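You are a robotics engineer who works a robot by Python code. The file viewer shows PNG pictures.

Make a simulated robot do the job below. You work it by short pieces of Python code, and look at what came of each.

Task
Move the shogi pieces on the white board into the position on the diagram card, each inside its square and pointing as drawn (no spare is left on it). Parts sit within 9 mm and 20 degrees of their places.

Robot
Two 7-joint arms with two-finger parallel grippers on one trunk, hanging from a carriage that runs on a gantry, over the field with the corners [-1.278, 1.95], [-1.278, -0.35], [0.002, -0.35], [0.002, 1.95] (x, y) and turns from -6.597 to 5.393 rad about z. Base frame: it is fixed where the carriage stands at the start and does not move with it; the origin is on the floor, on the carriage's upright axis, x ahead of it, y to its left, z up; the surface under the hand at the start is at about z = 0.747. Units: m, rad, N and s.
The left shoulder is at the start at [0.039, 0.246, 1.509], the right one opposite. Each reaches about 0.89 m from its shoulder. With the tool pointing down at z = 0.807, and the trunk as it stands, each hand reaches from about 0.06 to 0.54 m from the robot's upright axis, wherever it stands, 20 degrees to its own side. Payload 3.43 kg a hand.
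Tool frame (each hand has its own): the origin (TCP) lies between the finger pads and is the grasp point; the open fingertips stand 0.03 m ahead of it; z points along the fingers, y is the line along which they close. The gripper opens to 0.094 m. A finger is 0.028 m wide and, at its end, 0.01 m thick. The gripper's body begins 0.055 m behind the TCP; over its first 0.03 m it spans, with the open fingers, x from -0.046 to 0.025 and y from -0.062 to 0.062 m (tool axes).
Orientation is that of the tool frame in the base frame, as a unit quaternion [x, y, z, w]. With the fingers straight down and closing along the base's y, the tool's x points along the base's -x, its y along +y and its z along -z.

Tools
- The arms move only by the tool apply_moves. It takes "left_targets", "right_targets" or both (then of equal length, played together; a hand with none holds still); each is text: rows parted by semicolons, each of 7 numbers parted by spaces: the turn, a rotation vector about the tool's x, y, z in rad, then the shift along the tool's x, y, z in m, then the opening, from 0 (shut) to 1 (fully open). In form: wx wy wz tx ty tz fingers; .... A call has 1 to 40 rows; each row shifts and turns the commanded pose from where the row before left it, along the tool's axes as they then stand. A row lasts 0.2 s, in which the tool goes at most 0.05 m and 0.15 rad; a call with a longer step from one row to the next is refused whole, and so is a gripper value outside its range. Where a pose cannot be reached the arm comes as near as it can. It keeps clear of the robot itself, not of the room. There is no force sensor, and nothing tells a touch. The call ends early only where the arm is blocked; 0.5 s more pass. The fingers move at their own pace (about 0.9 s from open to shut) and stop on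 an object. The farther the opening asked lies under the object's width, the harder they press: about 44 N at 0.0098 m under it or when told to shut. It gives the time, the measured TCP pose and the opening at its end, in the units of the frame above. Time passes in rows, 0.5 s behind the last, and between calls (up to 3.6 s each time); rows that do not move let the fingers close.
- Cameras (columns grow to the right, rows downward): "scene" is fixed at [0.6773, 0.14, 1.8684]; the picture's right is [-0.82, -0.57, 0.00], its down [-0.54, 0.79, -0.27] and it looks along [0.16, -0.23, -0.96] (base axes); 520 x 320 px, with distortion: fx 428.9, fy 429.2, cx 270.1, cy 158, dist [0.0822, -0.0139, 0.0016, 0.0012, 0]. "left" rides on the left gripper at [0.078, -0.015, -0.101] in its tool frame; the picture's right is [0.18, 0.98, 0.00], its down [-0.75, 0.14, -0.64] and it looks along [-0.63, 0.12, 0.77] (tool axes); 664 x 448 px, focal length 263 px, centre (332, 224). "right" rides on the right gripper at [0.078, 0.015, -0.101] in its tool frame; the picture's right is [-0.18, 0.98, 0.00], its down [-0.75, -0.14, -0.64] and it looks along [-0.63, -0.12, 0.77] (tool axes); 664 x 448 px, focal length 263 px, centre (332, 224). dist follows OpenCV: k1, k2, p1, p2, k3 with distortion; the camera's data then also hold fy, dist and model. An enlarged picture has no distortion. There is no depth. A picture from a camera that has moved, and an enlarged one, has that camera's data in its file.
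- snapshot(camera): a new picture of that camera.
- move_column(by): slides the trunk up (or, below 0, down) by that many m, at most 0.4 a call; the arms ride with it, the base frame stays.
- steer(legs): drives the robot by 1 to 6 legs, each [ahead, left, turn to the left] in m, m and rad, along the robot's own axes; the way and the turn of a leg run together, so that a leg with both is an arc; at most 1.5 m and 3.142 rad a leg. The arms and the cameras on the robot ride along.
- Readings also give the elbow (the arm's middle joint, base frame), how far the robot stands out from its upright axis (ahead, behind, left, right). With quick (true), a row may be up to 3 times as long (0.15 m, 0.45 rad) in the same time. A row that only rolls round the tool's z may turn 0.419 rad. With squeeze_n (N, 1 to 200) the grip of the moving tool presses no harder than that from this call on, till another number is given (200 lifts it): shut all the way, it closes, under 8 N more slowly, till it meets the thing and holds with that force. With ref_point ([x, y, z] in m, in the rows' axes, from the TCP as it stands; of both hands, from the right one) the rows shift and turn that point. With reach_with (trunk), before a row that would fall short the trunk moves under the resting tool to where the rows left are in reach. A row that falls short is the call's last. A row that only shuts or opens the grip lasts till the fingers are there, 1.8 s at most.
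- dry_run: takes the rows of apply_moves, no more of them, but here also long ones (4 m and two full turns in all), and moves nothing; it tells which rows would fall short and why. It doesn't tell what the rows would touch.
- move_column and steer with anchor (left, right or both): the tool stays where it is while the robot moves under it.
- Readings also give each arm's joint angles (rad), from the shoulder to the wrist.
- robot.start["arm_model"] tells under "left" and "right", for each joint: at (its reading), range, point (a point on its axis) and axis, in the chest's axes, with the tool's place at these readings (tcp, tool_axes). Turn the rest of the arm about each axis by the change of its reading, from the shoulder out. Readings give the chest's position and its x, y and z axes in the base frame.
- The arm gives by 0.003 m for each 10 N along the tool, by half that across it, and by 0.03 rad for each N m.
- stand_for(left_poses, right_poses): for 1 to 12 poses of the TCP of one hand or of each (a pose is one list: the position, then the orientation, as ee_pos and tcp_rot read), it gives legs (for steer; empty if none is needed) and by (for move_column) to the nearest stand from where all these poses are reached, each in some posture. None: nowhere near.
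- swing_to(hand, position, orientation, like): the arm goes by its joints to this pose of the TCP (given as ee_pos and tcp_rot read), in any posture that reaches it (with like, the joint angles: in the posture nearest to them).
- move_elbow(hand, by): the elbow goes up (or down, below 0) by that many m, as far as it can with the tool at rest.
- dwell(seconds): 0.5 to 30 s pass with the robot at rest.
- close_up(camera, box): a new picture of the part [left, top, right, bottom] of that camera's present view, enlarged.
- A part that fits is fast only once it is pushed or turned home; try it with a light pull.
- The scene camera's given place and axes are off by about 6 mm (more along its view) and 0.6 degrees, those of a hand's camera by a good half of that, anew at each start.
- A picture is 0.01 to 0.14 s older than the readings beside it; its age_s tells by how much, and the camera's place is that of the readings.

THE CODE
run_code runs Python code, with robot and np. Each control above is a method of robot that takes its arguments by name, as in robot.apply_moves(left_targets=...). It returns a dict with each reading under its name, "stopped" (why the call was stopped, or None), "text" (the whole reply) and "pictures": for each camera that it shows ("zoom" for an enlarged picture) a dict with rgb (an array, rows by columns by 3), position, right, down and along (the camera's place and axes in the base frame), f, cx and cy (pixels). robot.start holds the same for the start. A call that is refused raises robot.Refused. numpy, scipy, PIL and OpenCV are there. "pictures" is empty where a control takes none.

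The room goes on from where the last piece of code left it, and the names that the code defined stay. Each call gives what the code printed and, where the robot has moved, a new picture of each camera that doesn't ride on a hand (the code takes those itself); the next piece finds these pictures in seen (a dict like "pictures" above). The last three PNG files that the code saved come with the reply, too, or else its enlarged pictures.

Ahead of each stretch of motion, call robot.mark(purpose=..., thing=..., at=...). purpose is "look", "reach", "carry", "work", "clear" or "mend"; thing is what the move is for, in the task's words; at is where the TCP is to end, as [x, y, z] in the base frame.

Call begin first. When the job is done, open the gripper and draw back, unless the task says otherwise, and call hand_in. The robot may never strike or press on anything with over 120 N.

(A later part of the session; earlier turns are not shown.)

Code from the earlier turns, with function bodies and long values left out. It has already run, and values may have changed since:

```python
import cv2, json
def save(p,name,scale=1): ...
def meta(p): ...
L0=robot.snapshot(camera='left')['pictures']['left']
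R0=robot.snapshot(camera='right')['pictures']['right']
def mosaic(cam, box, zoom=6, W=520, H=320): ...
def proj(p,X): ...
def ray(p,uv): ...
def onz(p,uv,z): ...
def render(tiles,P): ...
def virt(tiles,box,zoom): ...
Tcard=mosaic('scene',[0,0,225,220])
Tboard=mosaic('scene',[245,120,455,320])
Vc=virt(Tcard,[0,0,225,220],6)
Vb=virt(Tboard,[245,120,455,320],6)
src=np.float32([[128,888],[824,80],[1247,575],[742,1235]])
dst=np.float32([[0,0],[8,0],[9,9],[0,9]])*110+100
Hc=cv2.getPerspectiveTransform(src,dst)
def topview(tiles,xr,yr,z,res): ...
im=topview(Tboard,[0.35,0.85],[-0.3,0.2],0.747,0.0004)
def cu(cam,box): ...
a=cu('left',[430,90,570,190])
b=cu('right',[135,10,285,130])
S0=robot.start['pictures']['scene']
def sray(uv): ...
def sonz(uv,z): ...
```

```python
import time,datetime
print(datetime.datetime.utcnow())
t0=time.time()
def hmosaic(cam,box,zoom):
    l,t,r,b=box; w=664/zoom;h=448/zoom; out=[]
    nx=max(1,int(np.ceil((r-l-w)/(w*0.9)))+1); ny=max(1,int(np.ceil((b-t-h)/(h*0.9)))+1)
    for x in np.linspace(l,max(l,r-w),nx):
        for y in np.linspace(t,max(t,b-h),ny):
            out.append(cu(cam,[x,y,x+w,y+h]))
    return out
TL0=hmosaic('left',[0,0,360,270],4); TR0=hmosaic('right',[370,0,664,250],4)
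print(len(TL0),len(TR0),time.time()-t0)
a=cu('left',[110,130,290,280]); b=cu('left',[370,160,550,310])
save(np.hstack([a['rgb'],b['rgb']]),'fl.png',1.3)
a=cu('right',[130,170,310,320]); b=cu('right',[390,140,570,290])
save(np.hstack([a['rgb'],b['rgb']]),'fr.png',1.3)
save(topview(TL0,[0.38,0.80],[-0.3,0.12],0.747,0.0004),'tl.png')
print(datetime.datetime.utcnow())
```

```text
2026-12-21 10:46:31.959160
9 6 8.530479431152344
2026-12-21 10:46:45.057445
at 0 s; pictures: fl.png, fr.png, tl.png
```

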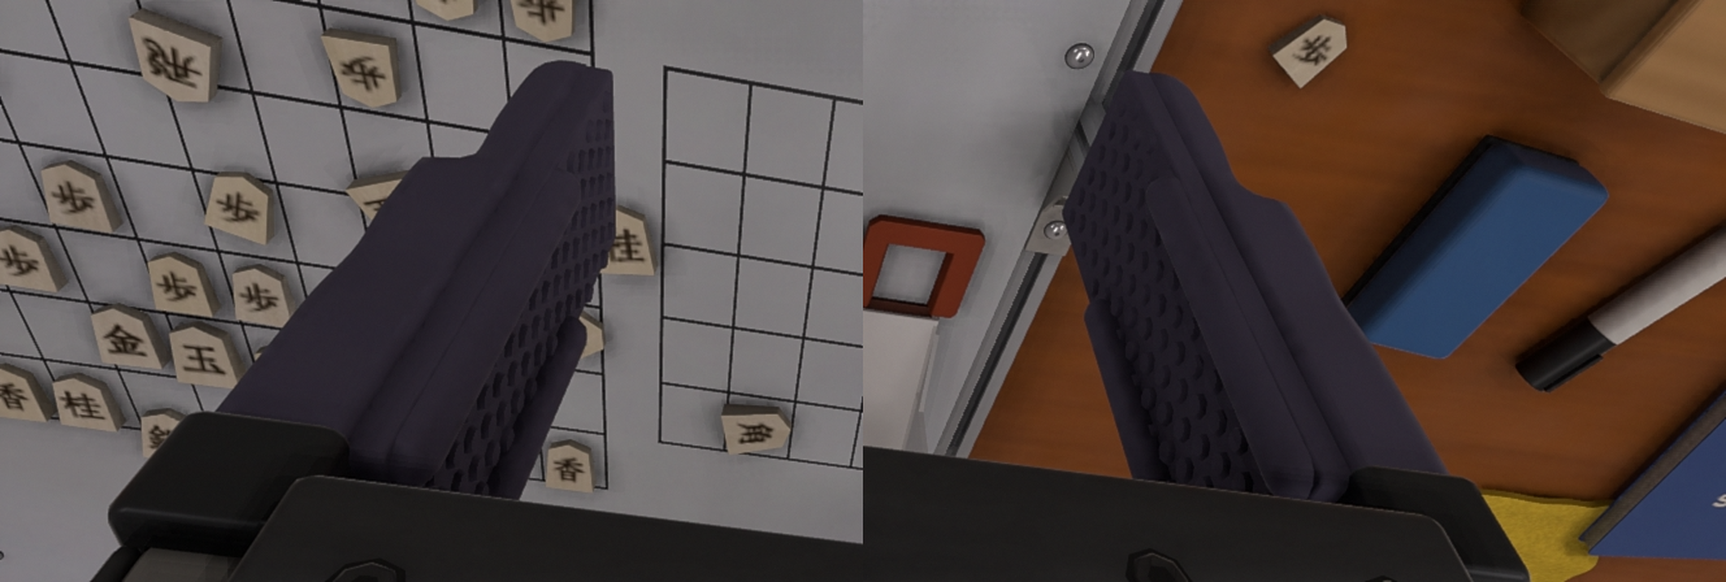

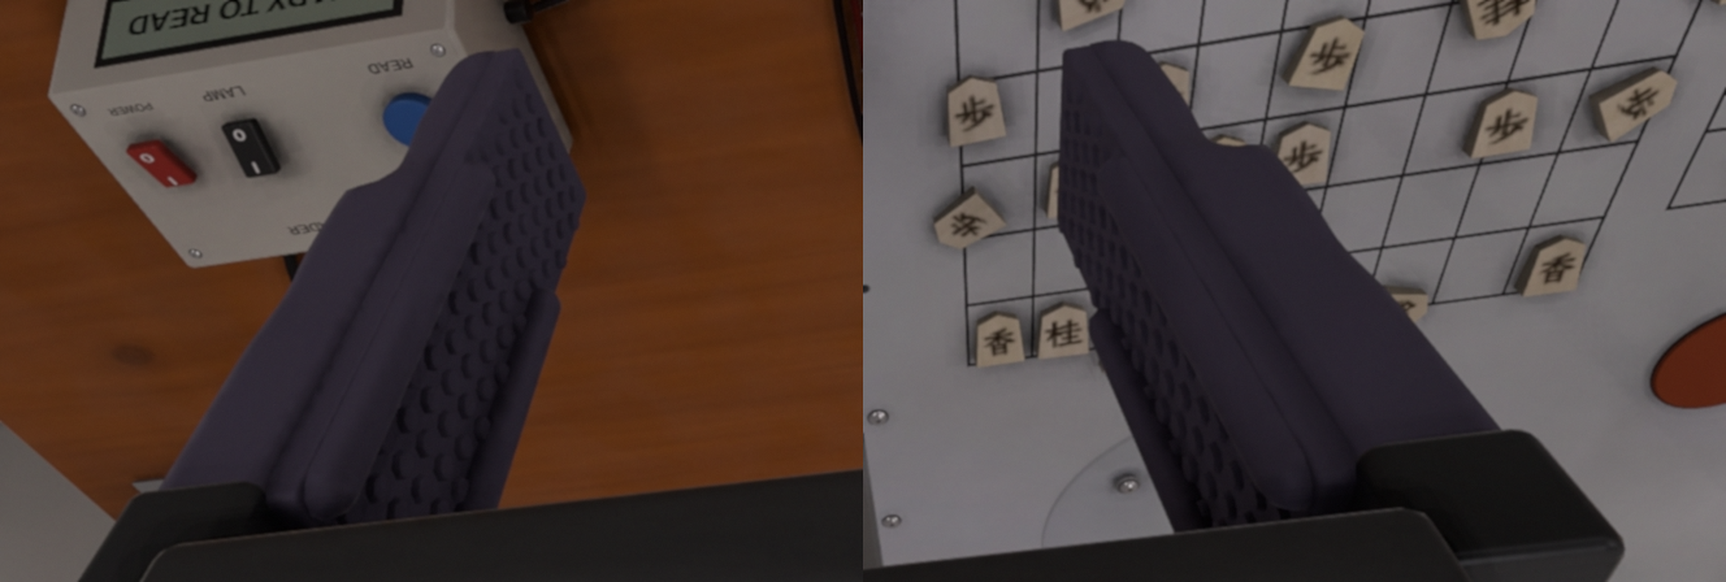

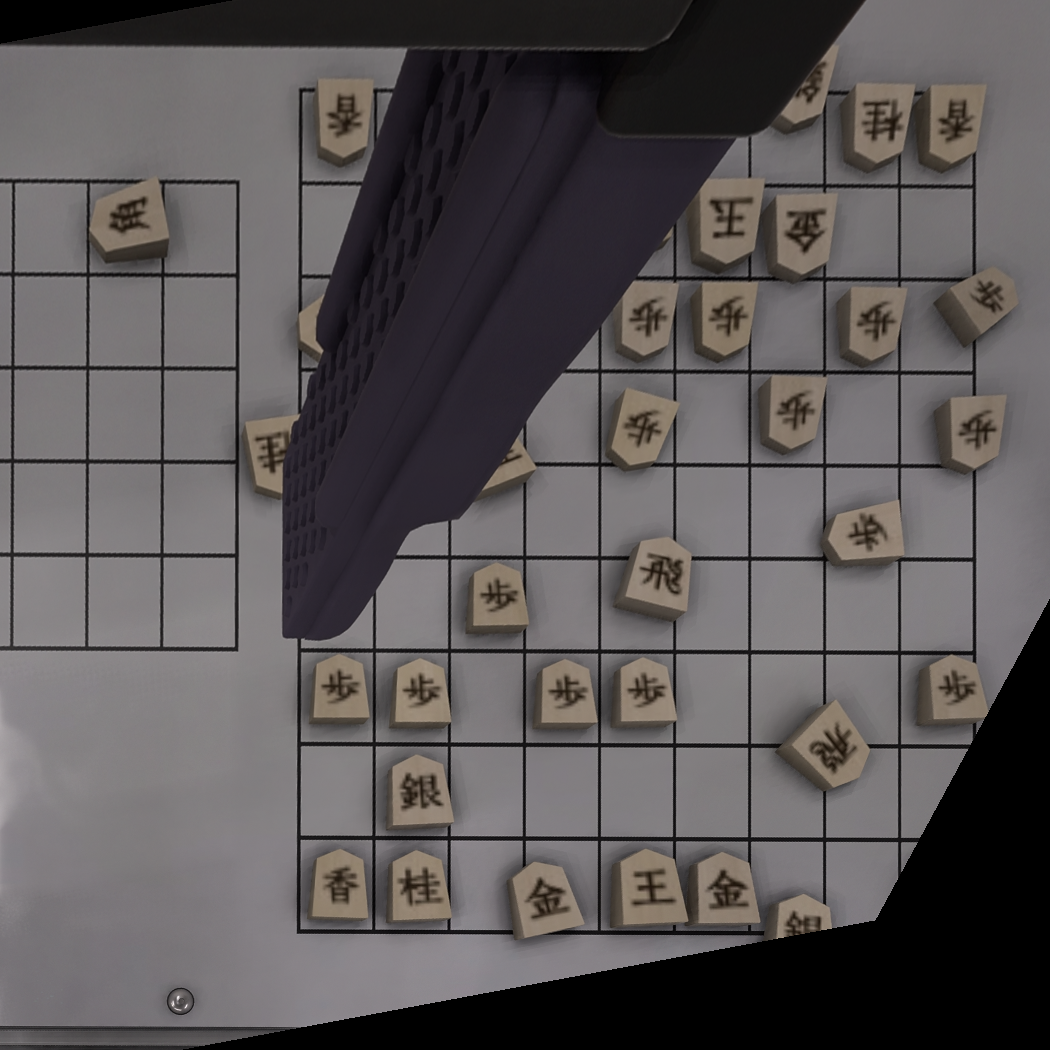

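```python
from scipy.spatial.transform import Rotation as Rot
from scipy.optimize import least_squares
from scipy.ndimage import map_coordinates, gaussian_filter
G=dict(x0=0.427,y0=0.0004,z=0.747,yaw=0.0,px=0.0374,py=0.030)
CAL={'scene':np.zeros(6),'left':np.zeros(6),'right':np.zeros(6)}
def fixp(p,d):
    R=np.stack([p['right'],p['down'],p['along']],1).astype(float)
    U,_,Vt=np.linalg.svd(R);R=U@Vt
    q=dict(p);q['position']=np.array(p['position'])+R@d[:3];R2=R@Rot.from_rotvec(d[3:]).as_matrix()
    q['right'],q['down'],q['along']=R2.T
    q['cx']=p['cx']-0.5;q['cy']=p['cy']-0.5
    return q
def g2w(a,b,g=None):
    # a: squares along +x from near edge, b: squares along -y from left edge
    g=g or G; a=np.asarray(a,float);b=np.asarray(b,float)
    u=a*g['px'];v=-b*g['py'];c,s=np.cos(g['yaw']),np.sin(g['yaw'])
    return np.stack([g['x0']+c*u-s*v,g['y0']+s*u+c*v,np.full_like(u+v,g['z'])],-1)
def w2g(P,g=None):
    g=g or G;c,s=np.cos(g['yaw']),np.sin(g['yaw']);dx=P[...,0]-g['x0'];dy=P[...,1]-g['y0']
    return (c*dx+s*dy)/g['px'],-(-s*dx+c*dy)/g['py']
def lineobs(t,d,g=None,search=0.004):
    g=g or G
    p=fixp(t,d);gray=t['rgb'].astype(float).mean(2);sat=t['rgb'][...,0].astype(float)-t['rgb'][...,2]
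    h,w=gray.shape;out=[]
    ss=np.arange(-search,search+1e-9,0.0001);al=np.linspace(-0.002,0.002,9)
    for kind in (0,1):
        for k in range(10):
            for m in np.arange(0.25,9,0.5):
                if kind==0: P=g2w(k+ss[:,None]/g['px']+0*al,m+al[None]/g['py']+0*ss[:,None],g)
                else: P=g2w(m+al[None]/g['px']+0*ss[:,None],k+ss[:,None]/g['py']+0*al,g)
                if (P[0,0]-p['position'])@p['along']<0.03: continue
                uv=proj(p,P)
                if uv[...,0].min()<2 or uv[...,1].min()<2 or uv[...,0].max()>w-3 or uv[...,1].max()>h-3: continue
                pr=map_coordinates(gray,[uv[...,1],uv[...,0]],order=1).mean(1)
                i=pr.argmin()
                if i<14 or i>len(ss)-15: continue
                sa=map_coordinates(sat,[uv[i-14:i+15,:,1],uv[i-14:i+15,:,0]],order=1).mean(1)
                bl,br=pr[i-14:i-11].mean(),pr[i+12:i+15].mean();bg=min(bl,br)
                if bg<70 or abs(bl-br)>0.08*bg or pr[i]>0.7*bg or sa.max()>9: continue
                wv=np.clip(bg*0.9-pr[i-12:i+13],0,None);c=(wv*np.arange(i-12,i+13)).sum()/wv.sum()
                out.append([kind,k,np.interp(c,np.arange(len(ss)),uv[:,4,0]),np.interp(c,np.arange(len(ss)),uv[:,4,1])])
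    return np.array(out).reshape(-1,4)
def lres(t,o,d,g):
    a,b=w2g(onz(fixp(t,d),o[:,2:4],g['z']),g)
    return np.where(o[:,0]==0,(a-o[:,1])*g['px'],(b-o[:,1])*g['py'])
def viewfit(tiles,g0,d=np.zeros(6),it=2):
    g=dict(g0)
    for _ in range(it):
        obs=[(t,lineobs(t,d,g,0.006 if _==0 else 0.003)) for t in tiles];obs=[o for o in obs if len(o[1])]
        def f(x):
            gg=dict(g,x0=x[0],y0=x[1],yaw=x[2],px=x[3],py=x[4]);return np.concatenate([lres(t,o,d,gg) for t,o in obs])*1000
        s=least_squares(f,[g[k] for k in('x0','y0','yaw','px','py')],loss='soft_l1',f_scale=0.3,x_scale=1e-3)
        g.update(dict(zip(('x0','y0','yaw','px','py'),s.x)))
    print({k:round(v,5) for k,v in g.items()},len(s.fun),np.median(np.abs(s.fun)))
    return obs,g
oS,gS=viewfit(Tboard,dict(G,x0=0.4176,y0=-0.004,yaw=0.006,px=0.0376,py=0.0301))
oL,gL=viewfit(TL0,G)
save(topview(TR0,[0.38,0.80],[-0.3,0.12],0.747,0.0004),'tr.png')
oR,gR=viewfit(TR0,G,it=3)
```

```text
{'x0': np.float64(0.41741), 'y0': np.float64(-0.00387), 'z': 0.747, 'yaw': np.float64(0.00598), 'px': np.float64(0.0376), 'py': np.float64(0.03012)} 244 0.04087903702008688
{'x0': np.float64(0.42812), 'y0': np.float64(0.00075), 'z': 0.747, 'yaw': np.float64(-0.00187), 'px': np.float64(0.0373), 'py': np.float64(0.03)} 213 0.09717711522917606
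{'x0': np.float64(0.42808), 'y0': np.float64(0.00773), 'z': 0.747, 'yaw': np.float64(-0.00307), 'px': np.float64(0.03825), 'py': np.float64(0.03062)} 265 0.013040631661142502
at 0 s; pictures: tr.png
```

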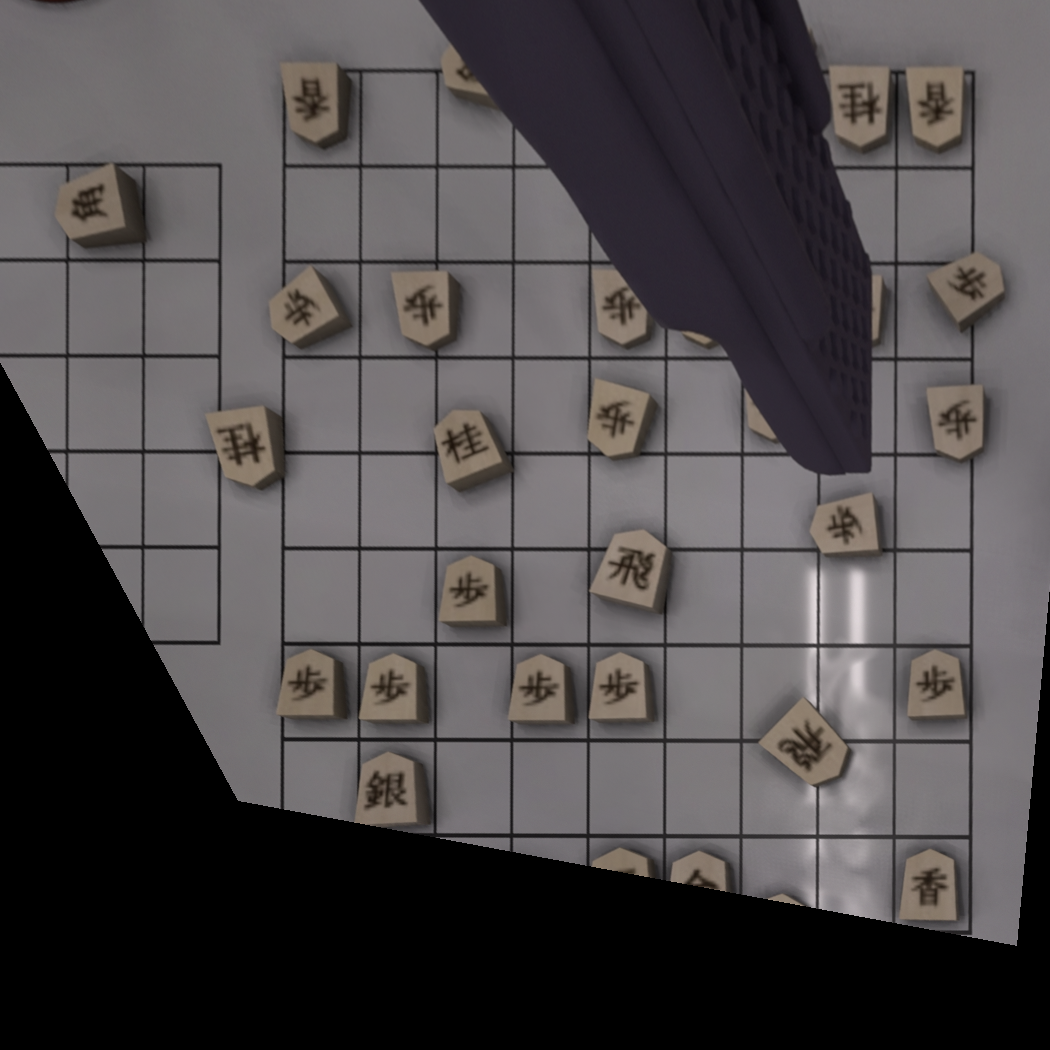

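```python
TRf=hmosaic('right',[150,140,520,320],4); TLf=hmosaic('left',[150,130,520,320],4)
st=robot.start
def Tof(r,h): 
    return np.array(r[h+'_ee_pos']),Rot.from_quat(r[h+'_tcp_rot']).as_matrix()
def padview(tiles,pos,R,y,d=np.zeros(6),res=0.0001):
    xs=np.arange(-0.025,0.025,res);zs=np.arange(-0.02,0.04,res);X,Z=np.meshgrid(xs,zs)
    P=np.stack([X,np.full_like(X,y),Z],-1)@R.T+pos
    im=render([fixp(t,d) for t in tiles],P);im=(255*(im/255.)**0.6).astype(np.uint8).copy()
    for x in (-0.014,0,0.014): cv2.line(im,(int((x+0.025)/res),0),(int((x+0.025)/res),599),(255,255,0),1)
    for z in (0,0.01,0.02,0.03): cv2.line(im,(0,int((z+0.02)/res)),(499,int((z+0.02)/res)),(0,255,0),1)
    return im
pR,RR=Tof(st,'right');pL,RL=Tof(st,'left')
save(np.vstack([np.hstack([padview(TRf,pR,RR,y) for y in(-0.047,0.047)]),np.hstack([padview(TLf,pL,RL,y) for y in(-0.047,0.047)])]),'pads.png')
```

```text
at 0 s; pictures: pads.png
```

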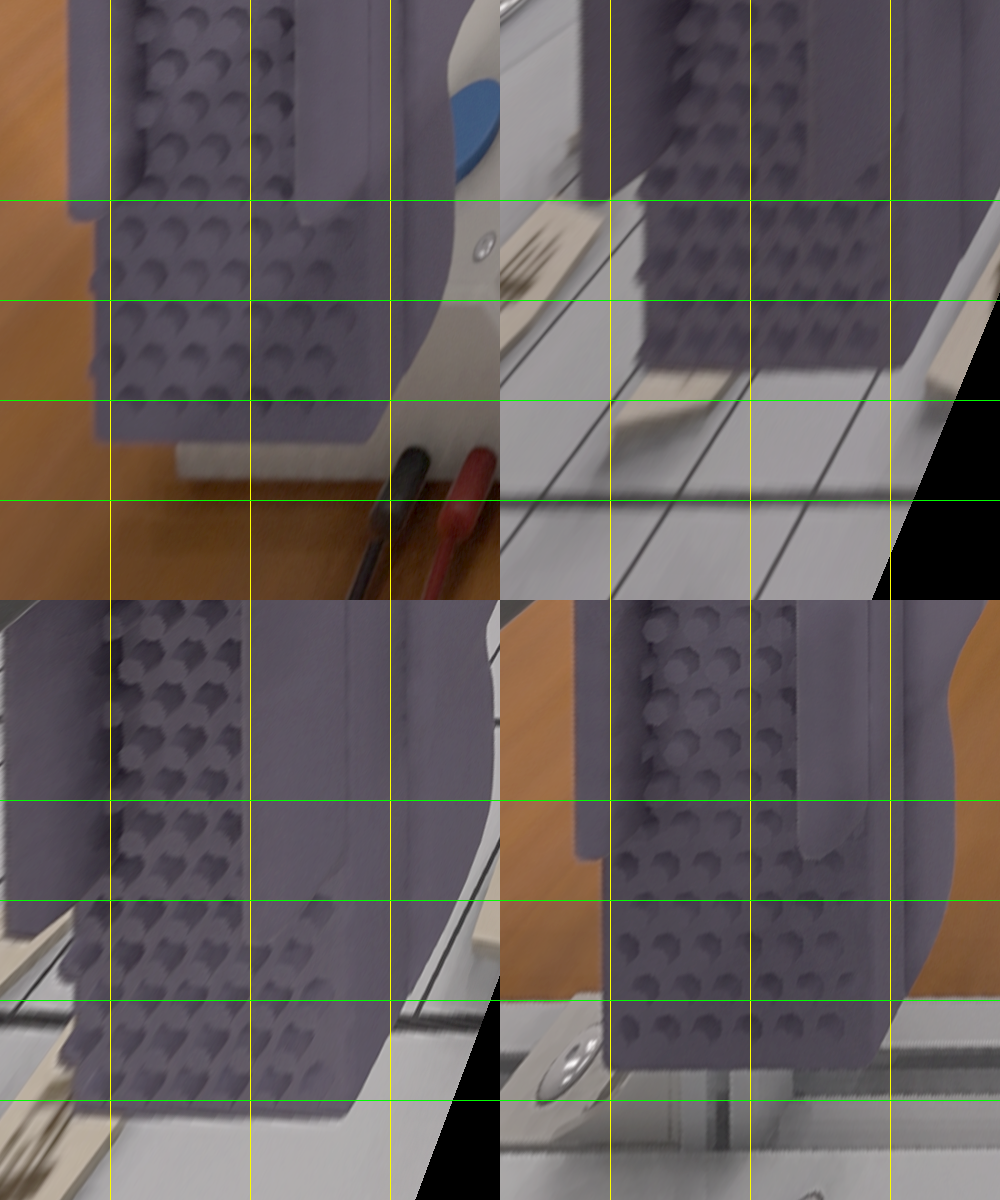

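```python
OBS=[('scene',t,o,0) for t,o in oS]+[('left',t,o,1) for t,o in oL]+[('right',t,o,2) for t,o in oR]
TIPS=[]
for cam,tl,pos,R,pts in (('right',TRf,pR,RR,[(-1,-1,-0.0154,0.0241),(1,-1,0.0122,0.0241),(-1,1,-0.0105,0.0169),(1,1,0.015,0.0169)]),
                         ('left',TLf,pL,RL,[(-1,-1,-0.0175,0.0312),(1,-1,0.0095,0.0315),(-1,1,-0.0145,0.0268),(1,1,0.0122,0.0268)])):
    for sx,sy,x,z in pts:
        uv=proj(fixp(tl[0],np.zeros(6)),pos+R@[x,sy*0.047,z]);TIPS.append((cam,tl[0],pos,R,sx,sy,uv))
GK=('x0','y0','z','yaw','px','py')
VD={}
def calib(verbose=True):
    global G,CAL,VD,TIPP
    vids=sorted(set(o[3] for o in OBS if o[0]!='scene'))
    def un(x):
        g=dict(zip(GK,x[:6]));c={'scene':x[6:12],'left':x[12:18],'right':x[18:24]};return g,c,x[24:26],{v:x[26+6*i:32+6*i] for i,v in enumerate(vids)}
    def f(x):
        g,c,tp,vd=un(x);r=[]
        for cam,t,o,v in OBS: r.append(lres(t,o,c[cam]+(vd[v] if cam!='scene' else 0),g)/0.0003)
        for cam,t,pos,R,sx,sy,uv in TIPS:
            r.append((proj(fixp(t,c[cam]),pos+R@[sx*tp[0],sy*0.047,tp[1]])-uv)/t['f']/0.004)
        r+= [c['scene'][:3]/[0.005,0.005,0.009],c['scene'][3:]/0.008]
        for h in('left','right'): r+=[c[h][:3]/0.004,c[h][3:]/0.005]
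        for v in vids: r+=[vd[v][:3]/0.0004,vd[v][3:]/0.0015]
        r.append([(g['z']-0.747)/0.003,(tp[0]-0.0135)/0.001,(tp[1]-0.03)/0.001])
        return np.concatenate(r)
    x0=np.r_[[G[k] for k in GK],CAL['scene'],CAL['left'],CAL['right'],0.0135,0.03,np.concatenate([VD.get(v,np.zeros(6)) for v in vids])]
    s=least_squares(f,x0,x_scale=1e-3,loss='soft_l1',f_scale=2)
    G,CAL,TIPP,VD=un(s.x)
    sd=np.sqrt(np.diag(np.linalg.inv(s.jac.T@s.jac)))
    if verbose:
        print({k:round(float(v),5) for k,v in G.items()},'sd',(sd[:6]*1000).round(2),'tip',TIPP.round(4))
        for k in CAL: print(k,(CAL[k]*1000).round(1))
        for v in vids[-6:]: print(' view',v,(VD[v]*1000).round(2))
calib()
def cal(tiles,cam,v=None): return [fixp(t,CAL[cam]+(VD[v] if v is not None else 0)) for t in tiles]
cS=cal(Tboard,'scene');cL=cal(TL0,'left',1);cR=cal(TR0,'right',2)
def patch(tiles,c,z,half=0.025,res=0.0001):
    return topview(tiles,[c[0]-half,c[0]+half],[c[1]-half,c[1]+half],z,res)[:int(2*half/res),:int(2*half/res)]
def gam(im): return (255*np.clip(im/200.,0,1)**0.8).astype(np.uint8)
rows=[]
for (a,b) in ((3.5,2.5),(3.7,4.7),(1.5,1.5)):
    c=g2w(a,b);rows.append(np.hstack([gam(patch(T,c,G['z'],0.022)) for T in (cS,cL,cR)]))
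save(np.vstack(rows),'p.png')
```

```text
{'x0': 0.42643, 'y0': 0.0, 'z': 0.74703, 'yaw': -0.00135, 'px': 0.03746, 'py': 0.03001} sd [0.56 0.46 1.26 1.66 0.07 0.05] tip [0.0134 0.0295]
scene [-2.8 -0.8  3.3  1.7 -2.8  7.3]
left [-0.2 -3.  -0.6 -3.2 -0.5 -2.6]
right [-1.5 -5.   5.6  1.1  1.7 -1.5]
 view 1 [-0.01 -0.02  0.02 -0.28 -0.03 -0.43]
 view 2 [ 0.    0.01 -0.04  0.04  0.13  0.14]
at 0 s; pictures: p.png
```

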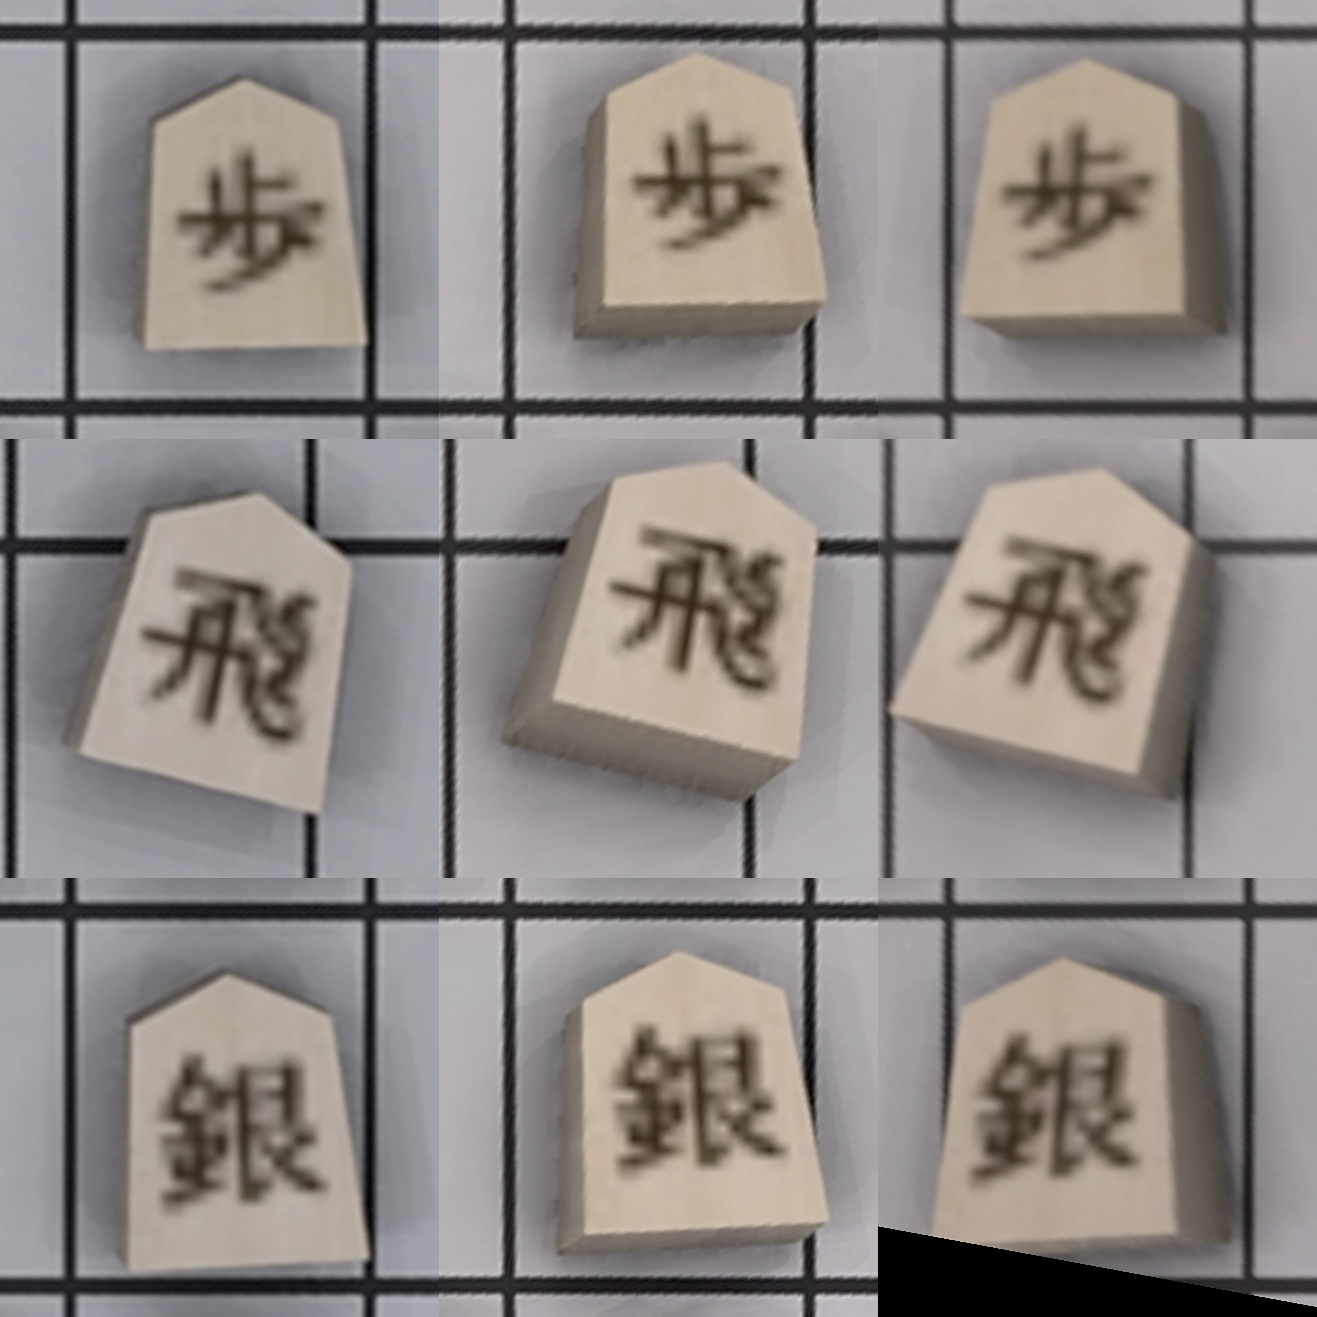

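```python
def tri(os,ds):
    A=np.zeros((3,3));b=np.zeros(3)
    for o,d in zip(os,ds):
        d=d/np.linalg.norm(d);M=np.eye(3)-np.outer(d,d);A+=M;b+=M@o
    return np.linalg.solve(A,b)
data=[((3.5,2.5),0,[[(148,350),(367,344),(337,121),(244,79),(156,125)],[(605,304),(825,299),(792,92),(698,52),(609,96)],[(962,317),(1185,312),(1178,98),(1085,58),(994,102)]]),
((3.7,4.7),439,[[(80,752),(320,815),(353,567),(259,492),(149,515)],[(553,697),(797,760),(818,528),(724,462),(612,482)],[(890,710),(1136,774),(1194,538),(1101,468),(988,488)]]),
((1.5,1.5),878,[[(130,1272),(369,1259),(330,1016),(226,972),(131,1026)],[(585,1236),(828,1222),(784,990),(680,950),(583,1000)],[(932,1248),(1177,1237),(1165,997),(1063,958),(964,1008)]])]
for (a,b),oy,pp in data:
    c=g2w(a,b);X=[]
    for k in range(5):
        os=[];ds=[]
        for j,T in enumerate((cS,cL,cR)):
            u,v=pp[j][k];u-=439*j;v-=oy;P=np.array([c[0]+0.022-v*1e-4,c[1]+0.022-u*1e-4,G['z']]);os.append(T[0]['position']);ds.append(P-T[0]['position'])
        X.append(tri(os,ds))
    X=np.array(X);m=(X[0]+X[1])/2
    n=lambda v:np.linalg.norm(v[:2])*1000
    print('h',((X[:,2]-G['z'])*1000).round(1),'W',n(X[0]-X[1]),'Ws',n(X[2]-X[4]),'L',n(X[3]-m),'Ls',n((X[2]+X[4])/2-m))
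im=topview(cS,[0.40,0.80],[-0.30,0.10],G['z']+0.007,0.0003);save(gam(im),'top.png')
```

```text
h [6.9 6.7 4.3 4.2 4.4] W 21.750555808866945 Ws 18.09082028484489 L 26.22098281100361 Ls 21.93340165666832
h [8.3 8.2 5.2 4.8 5. ] W 24.68425319414752 Ws 20.83742818007913 L 29.199789066963806 Ls 24.49310457772462
h [7.6 7.5 4.8 4.5 4.8] W 23.836781062563002 Ws 19.850725213421015 L 28.564530611941812 Ls 23.94432944407698
at 0 s; pictures: top.png
```

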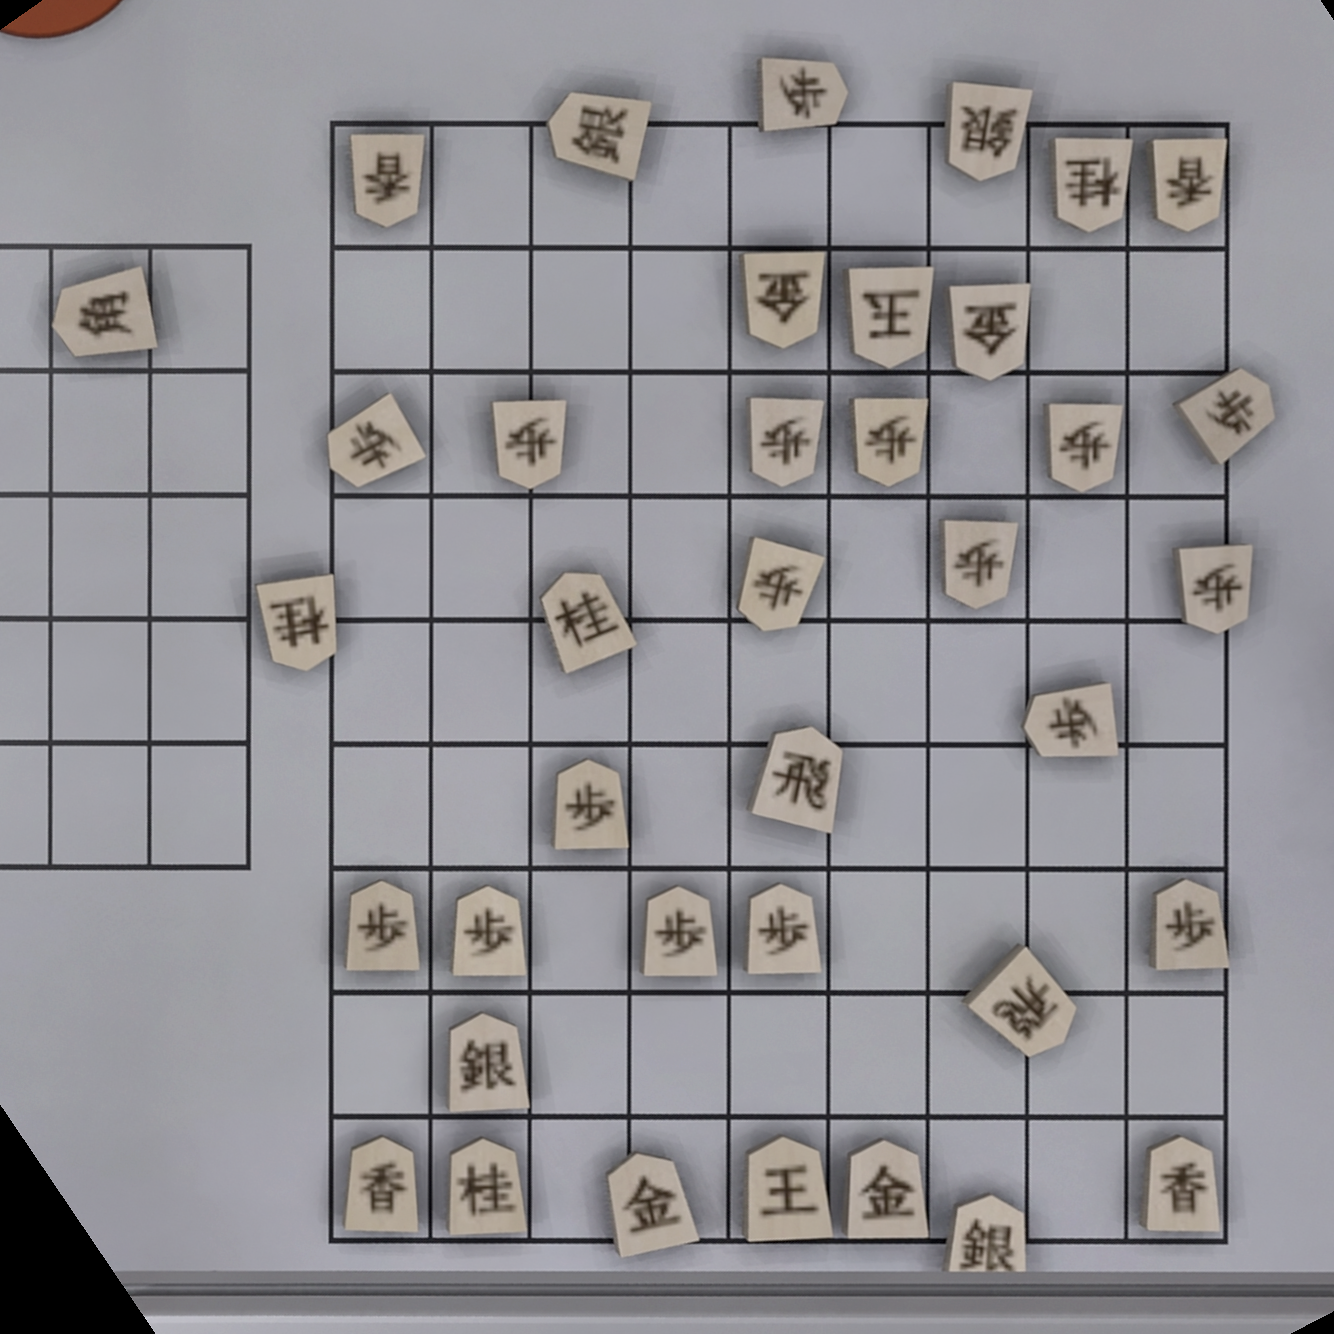

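```python
from scipy.optimize import minimize
DIM={'P':[21.75,26.2,6.8],'L':[21.75,27.5,7.0],'N':[23,27.7,7.2],'S':[23.8,28.5,7.5],'G':[24,28.6,7.7],'B':[24.7,29.2,8.2],'R':[24.7,29.2,8.2],'K':[25.5,30,8.5]}
def shape(kind,dim=None):
    W,L,h=np.array(dim if dim is not None else DIM[kind])/1000
    return np.array([[-L/2,W/2,h],[-L/2,-W/2,h],[-L/2+0.837*L,-0.835*W/2,h*0.645],[L/2,0,h*0.59],[-L/2+0.837*L,0.835*W/2,h*0.645]])
def Rz(t): c,s=np.cos(t),np.sin(t);return np.array([[c,-s,0],[s,c,0],[0,0,1]])
def corners(kind,pose,z=None,dim=None):
    return shape(kind,dim)@Rz(pose[2]).T+[pose[0],pose[1],G['z'] if z is None else z]
def fitpiece(tiles,kind,pose,z=None,free=False,rng=0.003,arng=10,show=False):
    z=G['z'] if z is None else z
    res=0.00015;half=0.03;zp=z+0.006;c=np.array(pose[:2],float)
    im=patch(tiles,c,zp,half,res).astype(float);o=tiles[0]['position']
    valid=cv2.erode((im.sum(2)>0).astype(np.uint8),np.ones((9,9)))
    F=im[...,0]+1.5*(im[...,0]-im[...,2])
    def px(X):
        Q=o+(X-o)*((zp-o[2])/(X[:,2:3]-o[2]));return np.stack([(c[0]+half-Q[:,0])/res,(c[1]+half-Q[:,1])/res],1)
    ts=[np.linspace(0.08,0.92,n) for n in (14,14,7,7,14)]
    def edges(x,dim):
        C=px(corners(kind,x,z,dim));P=[];N=[]
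        for i in range(5):
            a,b=C[i],C[(i+1)%5];d=(b-a)/np.linalg.norm(b-a);n=np.array([-d[1],d[0]])
            if n@(a-C.mean(0))<0:n=-n
            P.append(a+ts[i][:,None]*(b-a));N.append(np.tile(n,(len(ts[i]),1)))
        return np.vstack(P),np.vstack(N)
    def mk(sig):
        gx=gaussian_filter(F,sig,order=(1,0))*valid*sig;gy=gaussian_filter(F,sig,order=(0,1))*valid*sig
        def sc(x,dim=None):
            P,N=edges(x,dim);g=-(map_coordinates(gx,P.T,order=1)*N[:,0]+map_coordinates(gy,P.T,order=1)*N[:,1])
            return -np.mean(np.sign(g)*np.sqrt(np.abs(g)))
        return sc
    s1=mk(5);best=min(((s1([pose[0]+dx,pose[1]+dy,pose[2]+da]),dx,dy,da) for dx in np.arange(-rng,rng+1e-9,0.001) for dy in np.arange(-rng,rng+1e-9,0.001) for da in np.radians(np.arange(-arng,arng+1,5))))
    x=np.array(pose,float)+best[1:];S=np.array([0.001,0.001,0.05])
    for sc in (s1,mk(1.5)):
        r=minimize(lambda u:sc(x+u*S),np.zeros(3),method='Nelder-Mead',options=dict(initial_simplex=np.vstack([np.zeros(3),0.4*np.eye(3)]),xatol=0.01,fatol=1e-4));x=x+r.x*S
    dim=np.array(DIM[kind])
    if free:
        r=minimize(lambda u:sc(x+u[:3]*S,dim+[u[3],u[4],0]),np.zeros(5),method='Nelder-Mead',options=dict(initial_simplex=np.vstack([np.zeros(5),0.4*np.eye(5)]),xatol=0.01,fatol=1e-4));x=x+r.x[:3]*S;dim=dim+[r.x[3],r.x[4],0]
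    x[2]=(x[2]+np.pi)%(2*np.pi)-np.pi
    if show:
        v=gam(im).copy();cv2.polylines(v,[np.int32(px(corners(kind,x,z,dim))[:,::-1]*16)],True,(255,0,0),1,cv2.LINE_AA,4);return x,-r.fun,v
    return x,-r.fun,dim
init=dict(L91=(388,180,180),Sa=(598,135,80),Pa=(805,94,-90),Sb=(987,133,172),N21=(1091,186,180),L11=(1189,186,180),G52=(783,300,180),K42=(890,318,180),G32=(990,332,180),Pb=(370,443,120),Pc=(530,445,180),P53=(785,443,180),P43=(889,443,180),P23=(1083,448,180),Pd=(1232,411,-55),Na=(300,624,187),Nb=(587,616,22),Pe=(778,587,165),P34=(979,565,177),P14=(1217,590,182),Pf=(1070,722,95),Ra=(801,775,-13),P76=(590,803,0),P97=(382,925,0),P87=(489,930,0),P67=(679,930,0),P57=(782,928,0),P17=(1189,924,0),Rb=(1028,1007,-137),Sc=(486,1062,0),L99=(382,1185,0),N89=(485,1186,0),Ga=(650,1200,12),Ka=(786,1188,0),Gb=(886,1188,0),Sd=(988,1242,0),L19=(1183,1185,0),Ba=(102,315,99))
PC={};dd={}
for n,(u,v,t) in init.items():
    x,s,dim=fitpiece(cS,n[0],[0.8-v*0.0003,0.1-u*0.0003,np.radians(t)],free=(n!='Sd'),rng=0.002);PC[n]=x;dd.setdefault(n[0],[]).append(dim)
for k in dd: print(k,np.median(dd[k],0).round(2),np.std(dd[k],0).round(2)); DIM[k]=np.median(dd[k],0).round(2).tolist()
def sq(f,r): return g2w(9.5-r,9.5-f)[:2]
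def report(PC,names=None):
    for n,x in PC.items():
        if names and n not in names: continue
        a,b=w2g(np.array(x));f=int(round(9.5-b));r=int(round(9.5-a));d=(x[:2]-sq(f,r))*1000
        print(n,x[:2].round(4),'%.1f'%np.degrees(x[2]),'sq',f,r,'off',d.round(1))
report(PC)
def overlay(tiles,PC,name,z=0.006):
    im=gam(topview(tiles,[0.39,0.80],[-0.31,0.10],G['z']+z,0.00033)).copy();o=tiles[0]['position']
    for n,x in PC.items():
        X=corners(n[0],x);Q=o+(X-o)*((G['z']+z-o[2])/(X[:,2:3]-o[2]));uv=np.stack([(0.1-Q[:,1]),(0.8-Q[:,0])],1)/0.00033
        cv2.polylines(im,[np.int32(uv*16)],True,(255,0,0),1,cv2.LINE_AA,4);cv2.putText(im,n,tuple(np.int32(uv.mean(0)+[-20,-25])),0,0.5,(0,0,255),1)
    save(im,name)
overlay(cS,PC,'ov.png')
```

```text
L [21.98 27.78  7.  ] [0.04 0.02 0.  ]
S [23.99 28.48  7.5 ] [0.09 0.04 0.  ]
P [21.99 26.48  6.8 ] [0.04 0.05 0.  ]
N [23.21 27.87  7.2 ] [0.02 0.06 0.  ]
G [24.21 28.72  7.7 ] [0.03 0.08 0.  ]
K [25.35 30.11  8.5 ] [0.   0.02 0.  ]
R [24.82 29.4   8.2 ] [0.02 0.04 0.  ]
B [24.78 29.5   8.2 ] [0. 0. 0.]
L91 [ 0.7459 -0.0162] 180.0 sq 9 1 off [ 1.  -0.8]
Sa [ 0.7608 -0.0788] 77.7 sq 7 1 off [16.1 -3.4]
Pa [ 0.7722 -0.142 ] -88.4 sq 5 0 off [-9.9 -6.5]
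Sb [ 0.7602 -0.1962] 174.2 sq 3 1 off [15.6 -0.6]
N21 [ 0.7445 -0.2278] 179.2 sq 2 1 off [ 0.  -2.3]
L11 [ 0.7445 -0.2571] -179.3 sq 1 1 off [ 0.  -1.6]
G52 [ 0.71   -0.1352] -179.1 sq 5 2 off [2.9 0.2]
K42 [ 0.7047 -0.167 ] -179.4 sq 4 2 off [-2.5 -1.6]
G32 [ 0.7003 -0.1972] -177.8 sq 3 2 off [-6.8 -1.8]
Pb [ 0.6662 -0.0109] 119.0 sq 9 3 off [-3.7  4.5]
Pc [ 0.6666 -0.0591] -178.7 sq 8 3 off [ -3.2 -13.7]
P53 [ 0.6672 -0.1356] 178.0 sq 5 3 off [-2.5 -0.3]
P43 [ 0.6673 -0.1672] 179.9 sq 4 3 off [-2.3 -1.8]
P23 [ 0.6656 -0.2256] 179.1 sq 2 3 off [-4.  -0.1]
Pd [ 0.6771 -0.2708] -55.8 sq 0 3 off [ 7.6 14.7]
Na [0.6124 0.0098] -172.0 sq 10 5 off [17.3 -5. ]
Nb [ 0.6153 -0.0751] 21.9 sq 7 4 off [-17.1   0.2]
Pe [ 0.6233 -0.1333] 164.3 sq 5 4 off [-9.  2.]
P34 [ 0.6304 -0.1939] 178.1 sq 3 4 off [-1.7  1.5]
P14 [ 0.6229 -0.2654] -177.2 sq 1 4 off [ -9.2 -10.1]
Pf [ 0.583  -0.2211] 96.1 sq 2 5 off [-11.7   4.2]
Ra [ 0.5676 -0.1407] -14.3 sq 5 6 off [10.2 -5.5]
P76 [ 0.5588 -0.0772] 1.3 sq 7 6 off [ 1.4 -2. ]
P97 [ 0.5223 -0.0148] 0.2 sq 9 7 off [2.2 0.3]
P87 [ 0.5207 -0.0468] 0.0 sq 8 7 off [ 0.7 -1.6]
P67 [ 0.5206 -0.1041] 0.0 sq 6 7 off [0.7 1.1]
P57 [ 0.5214 -0.1351] 1.2 sq 5 7 off [1.5 0.1]
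P17 [ 0.5227 -0.2574] 2.0 sq 1 7 off [ 3.  -2.1]
Rb [ 0.4971 -0.2091] -134.1 sq 3 8 off [ 14.8 -14. ]
Sc [ 0.4815 -0.0459] 3.2 sq 8 8 off [-1.1 -0.8]
L99 [ 0.4447 -0.0148] -1.8 sq 9 9 off [-0.4  0.3]
N89 [ 0.4441 -0.0457] 2.6 sq 8 9 off [-1.  -0.7]
Ga [ 0.4396 -0.0946] 12.7 sq 6 9 off [-5.4 10.5]
Ka [ 0.4437 -0.136 ] 3.0 sq 5 9 off [-1.3 -0.9]
Gb [ 0.4432 -0.166 ] 0.7 sq 4 9 off [-1.7 -0.9]
Sd [ 0.427  -0.1969] -4.7 sq 3 9 off [-17.9  -1.8]
L19 [ 0.4448 -0.2551] -0.8 sq 1 9 off [-0.1  0. ]
Ba [0.7052 0.0698] 100.9 sq 12 2 off [-2.2 -4.9]
at 0 s; pictures: ov.png
```

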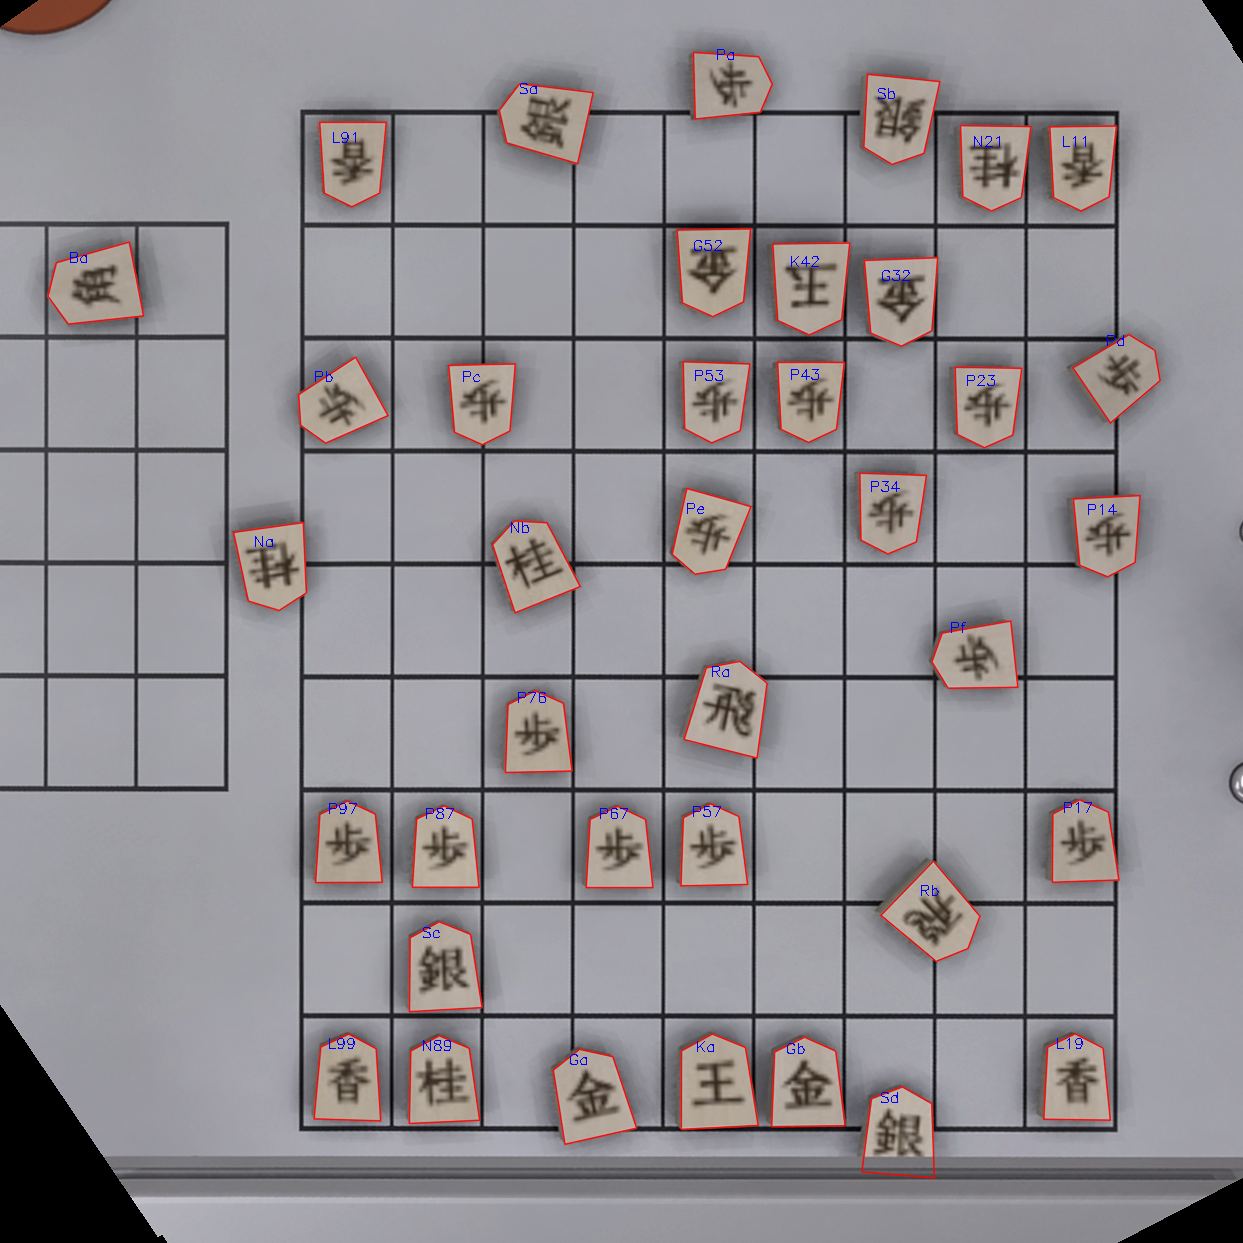

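```python
TSs=mosaic('scene',[385,95,490,175]); cSs=cal(TSs,'scene')
TRs=hmosaic('right',[140,5,400,200],4); cRs=cal(TRs,'right',2)
Vs=virt(TSs,[385,95,490,175],8); save(Vs,'s.png')
ims=[]
for z in (0.775,0.785,0.795):
    ims.append(np.hstack([gam(topview(T,[0.37,0.54],[-0.54,-0.39],z,0.0004)) for T in (cSs,cRs)]))
save(np.vstack(ims),'stand.png')
im=gam(topview(cRs,[0.38,0.68],[-0.42,-0.24],G['z'],0.0003));im2=gam(topview(cSs+cS,[0.38,0.68],[-0.42,-0.24],G['z'],0.0003));save(np.hstack([im,im2]),'up.png')
```

```text
at 0 s; pictures: s.png, stand.png, up.png
```

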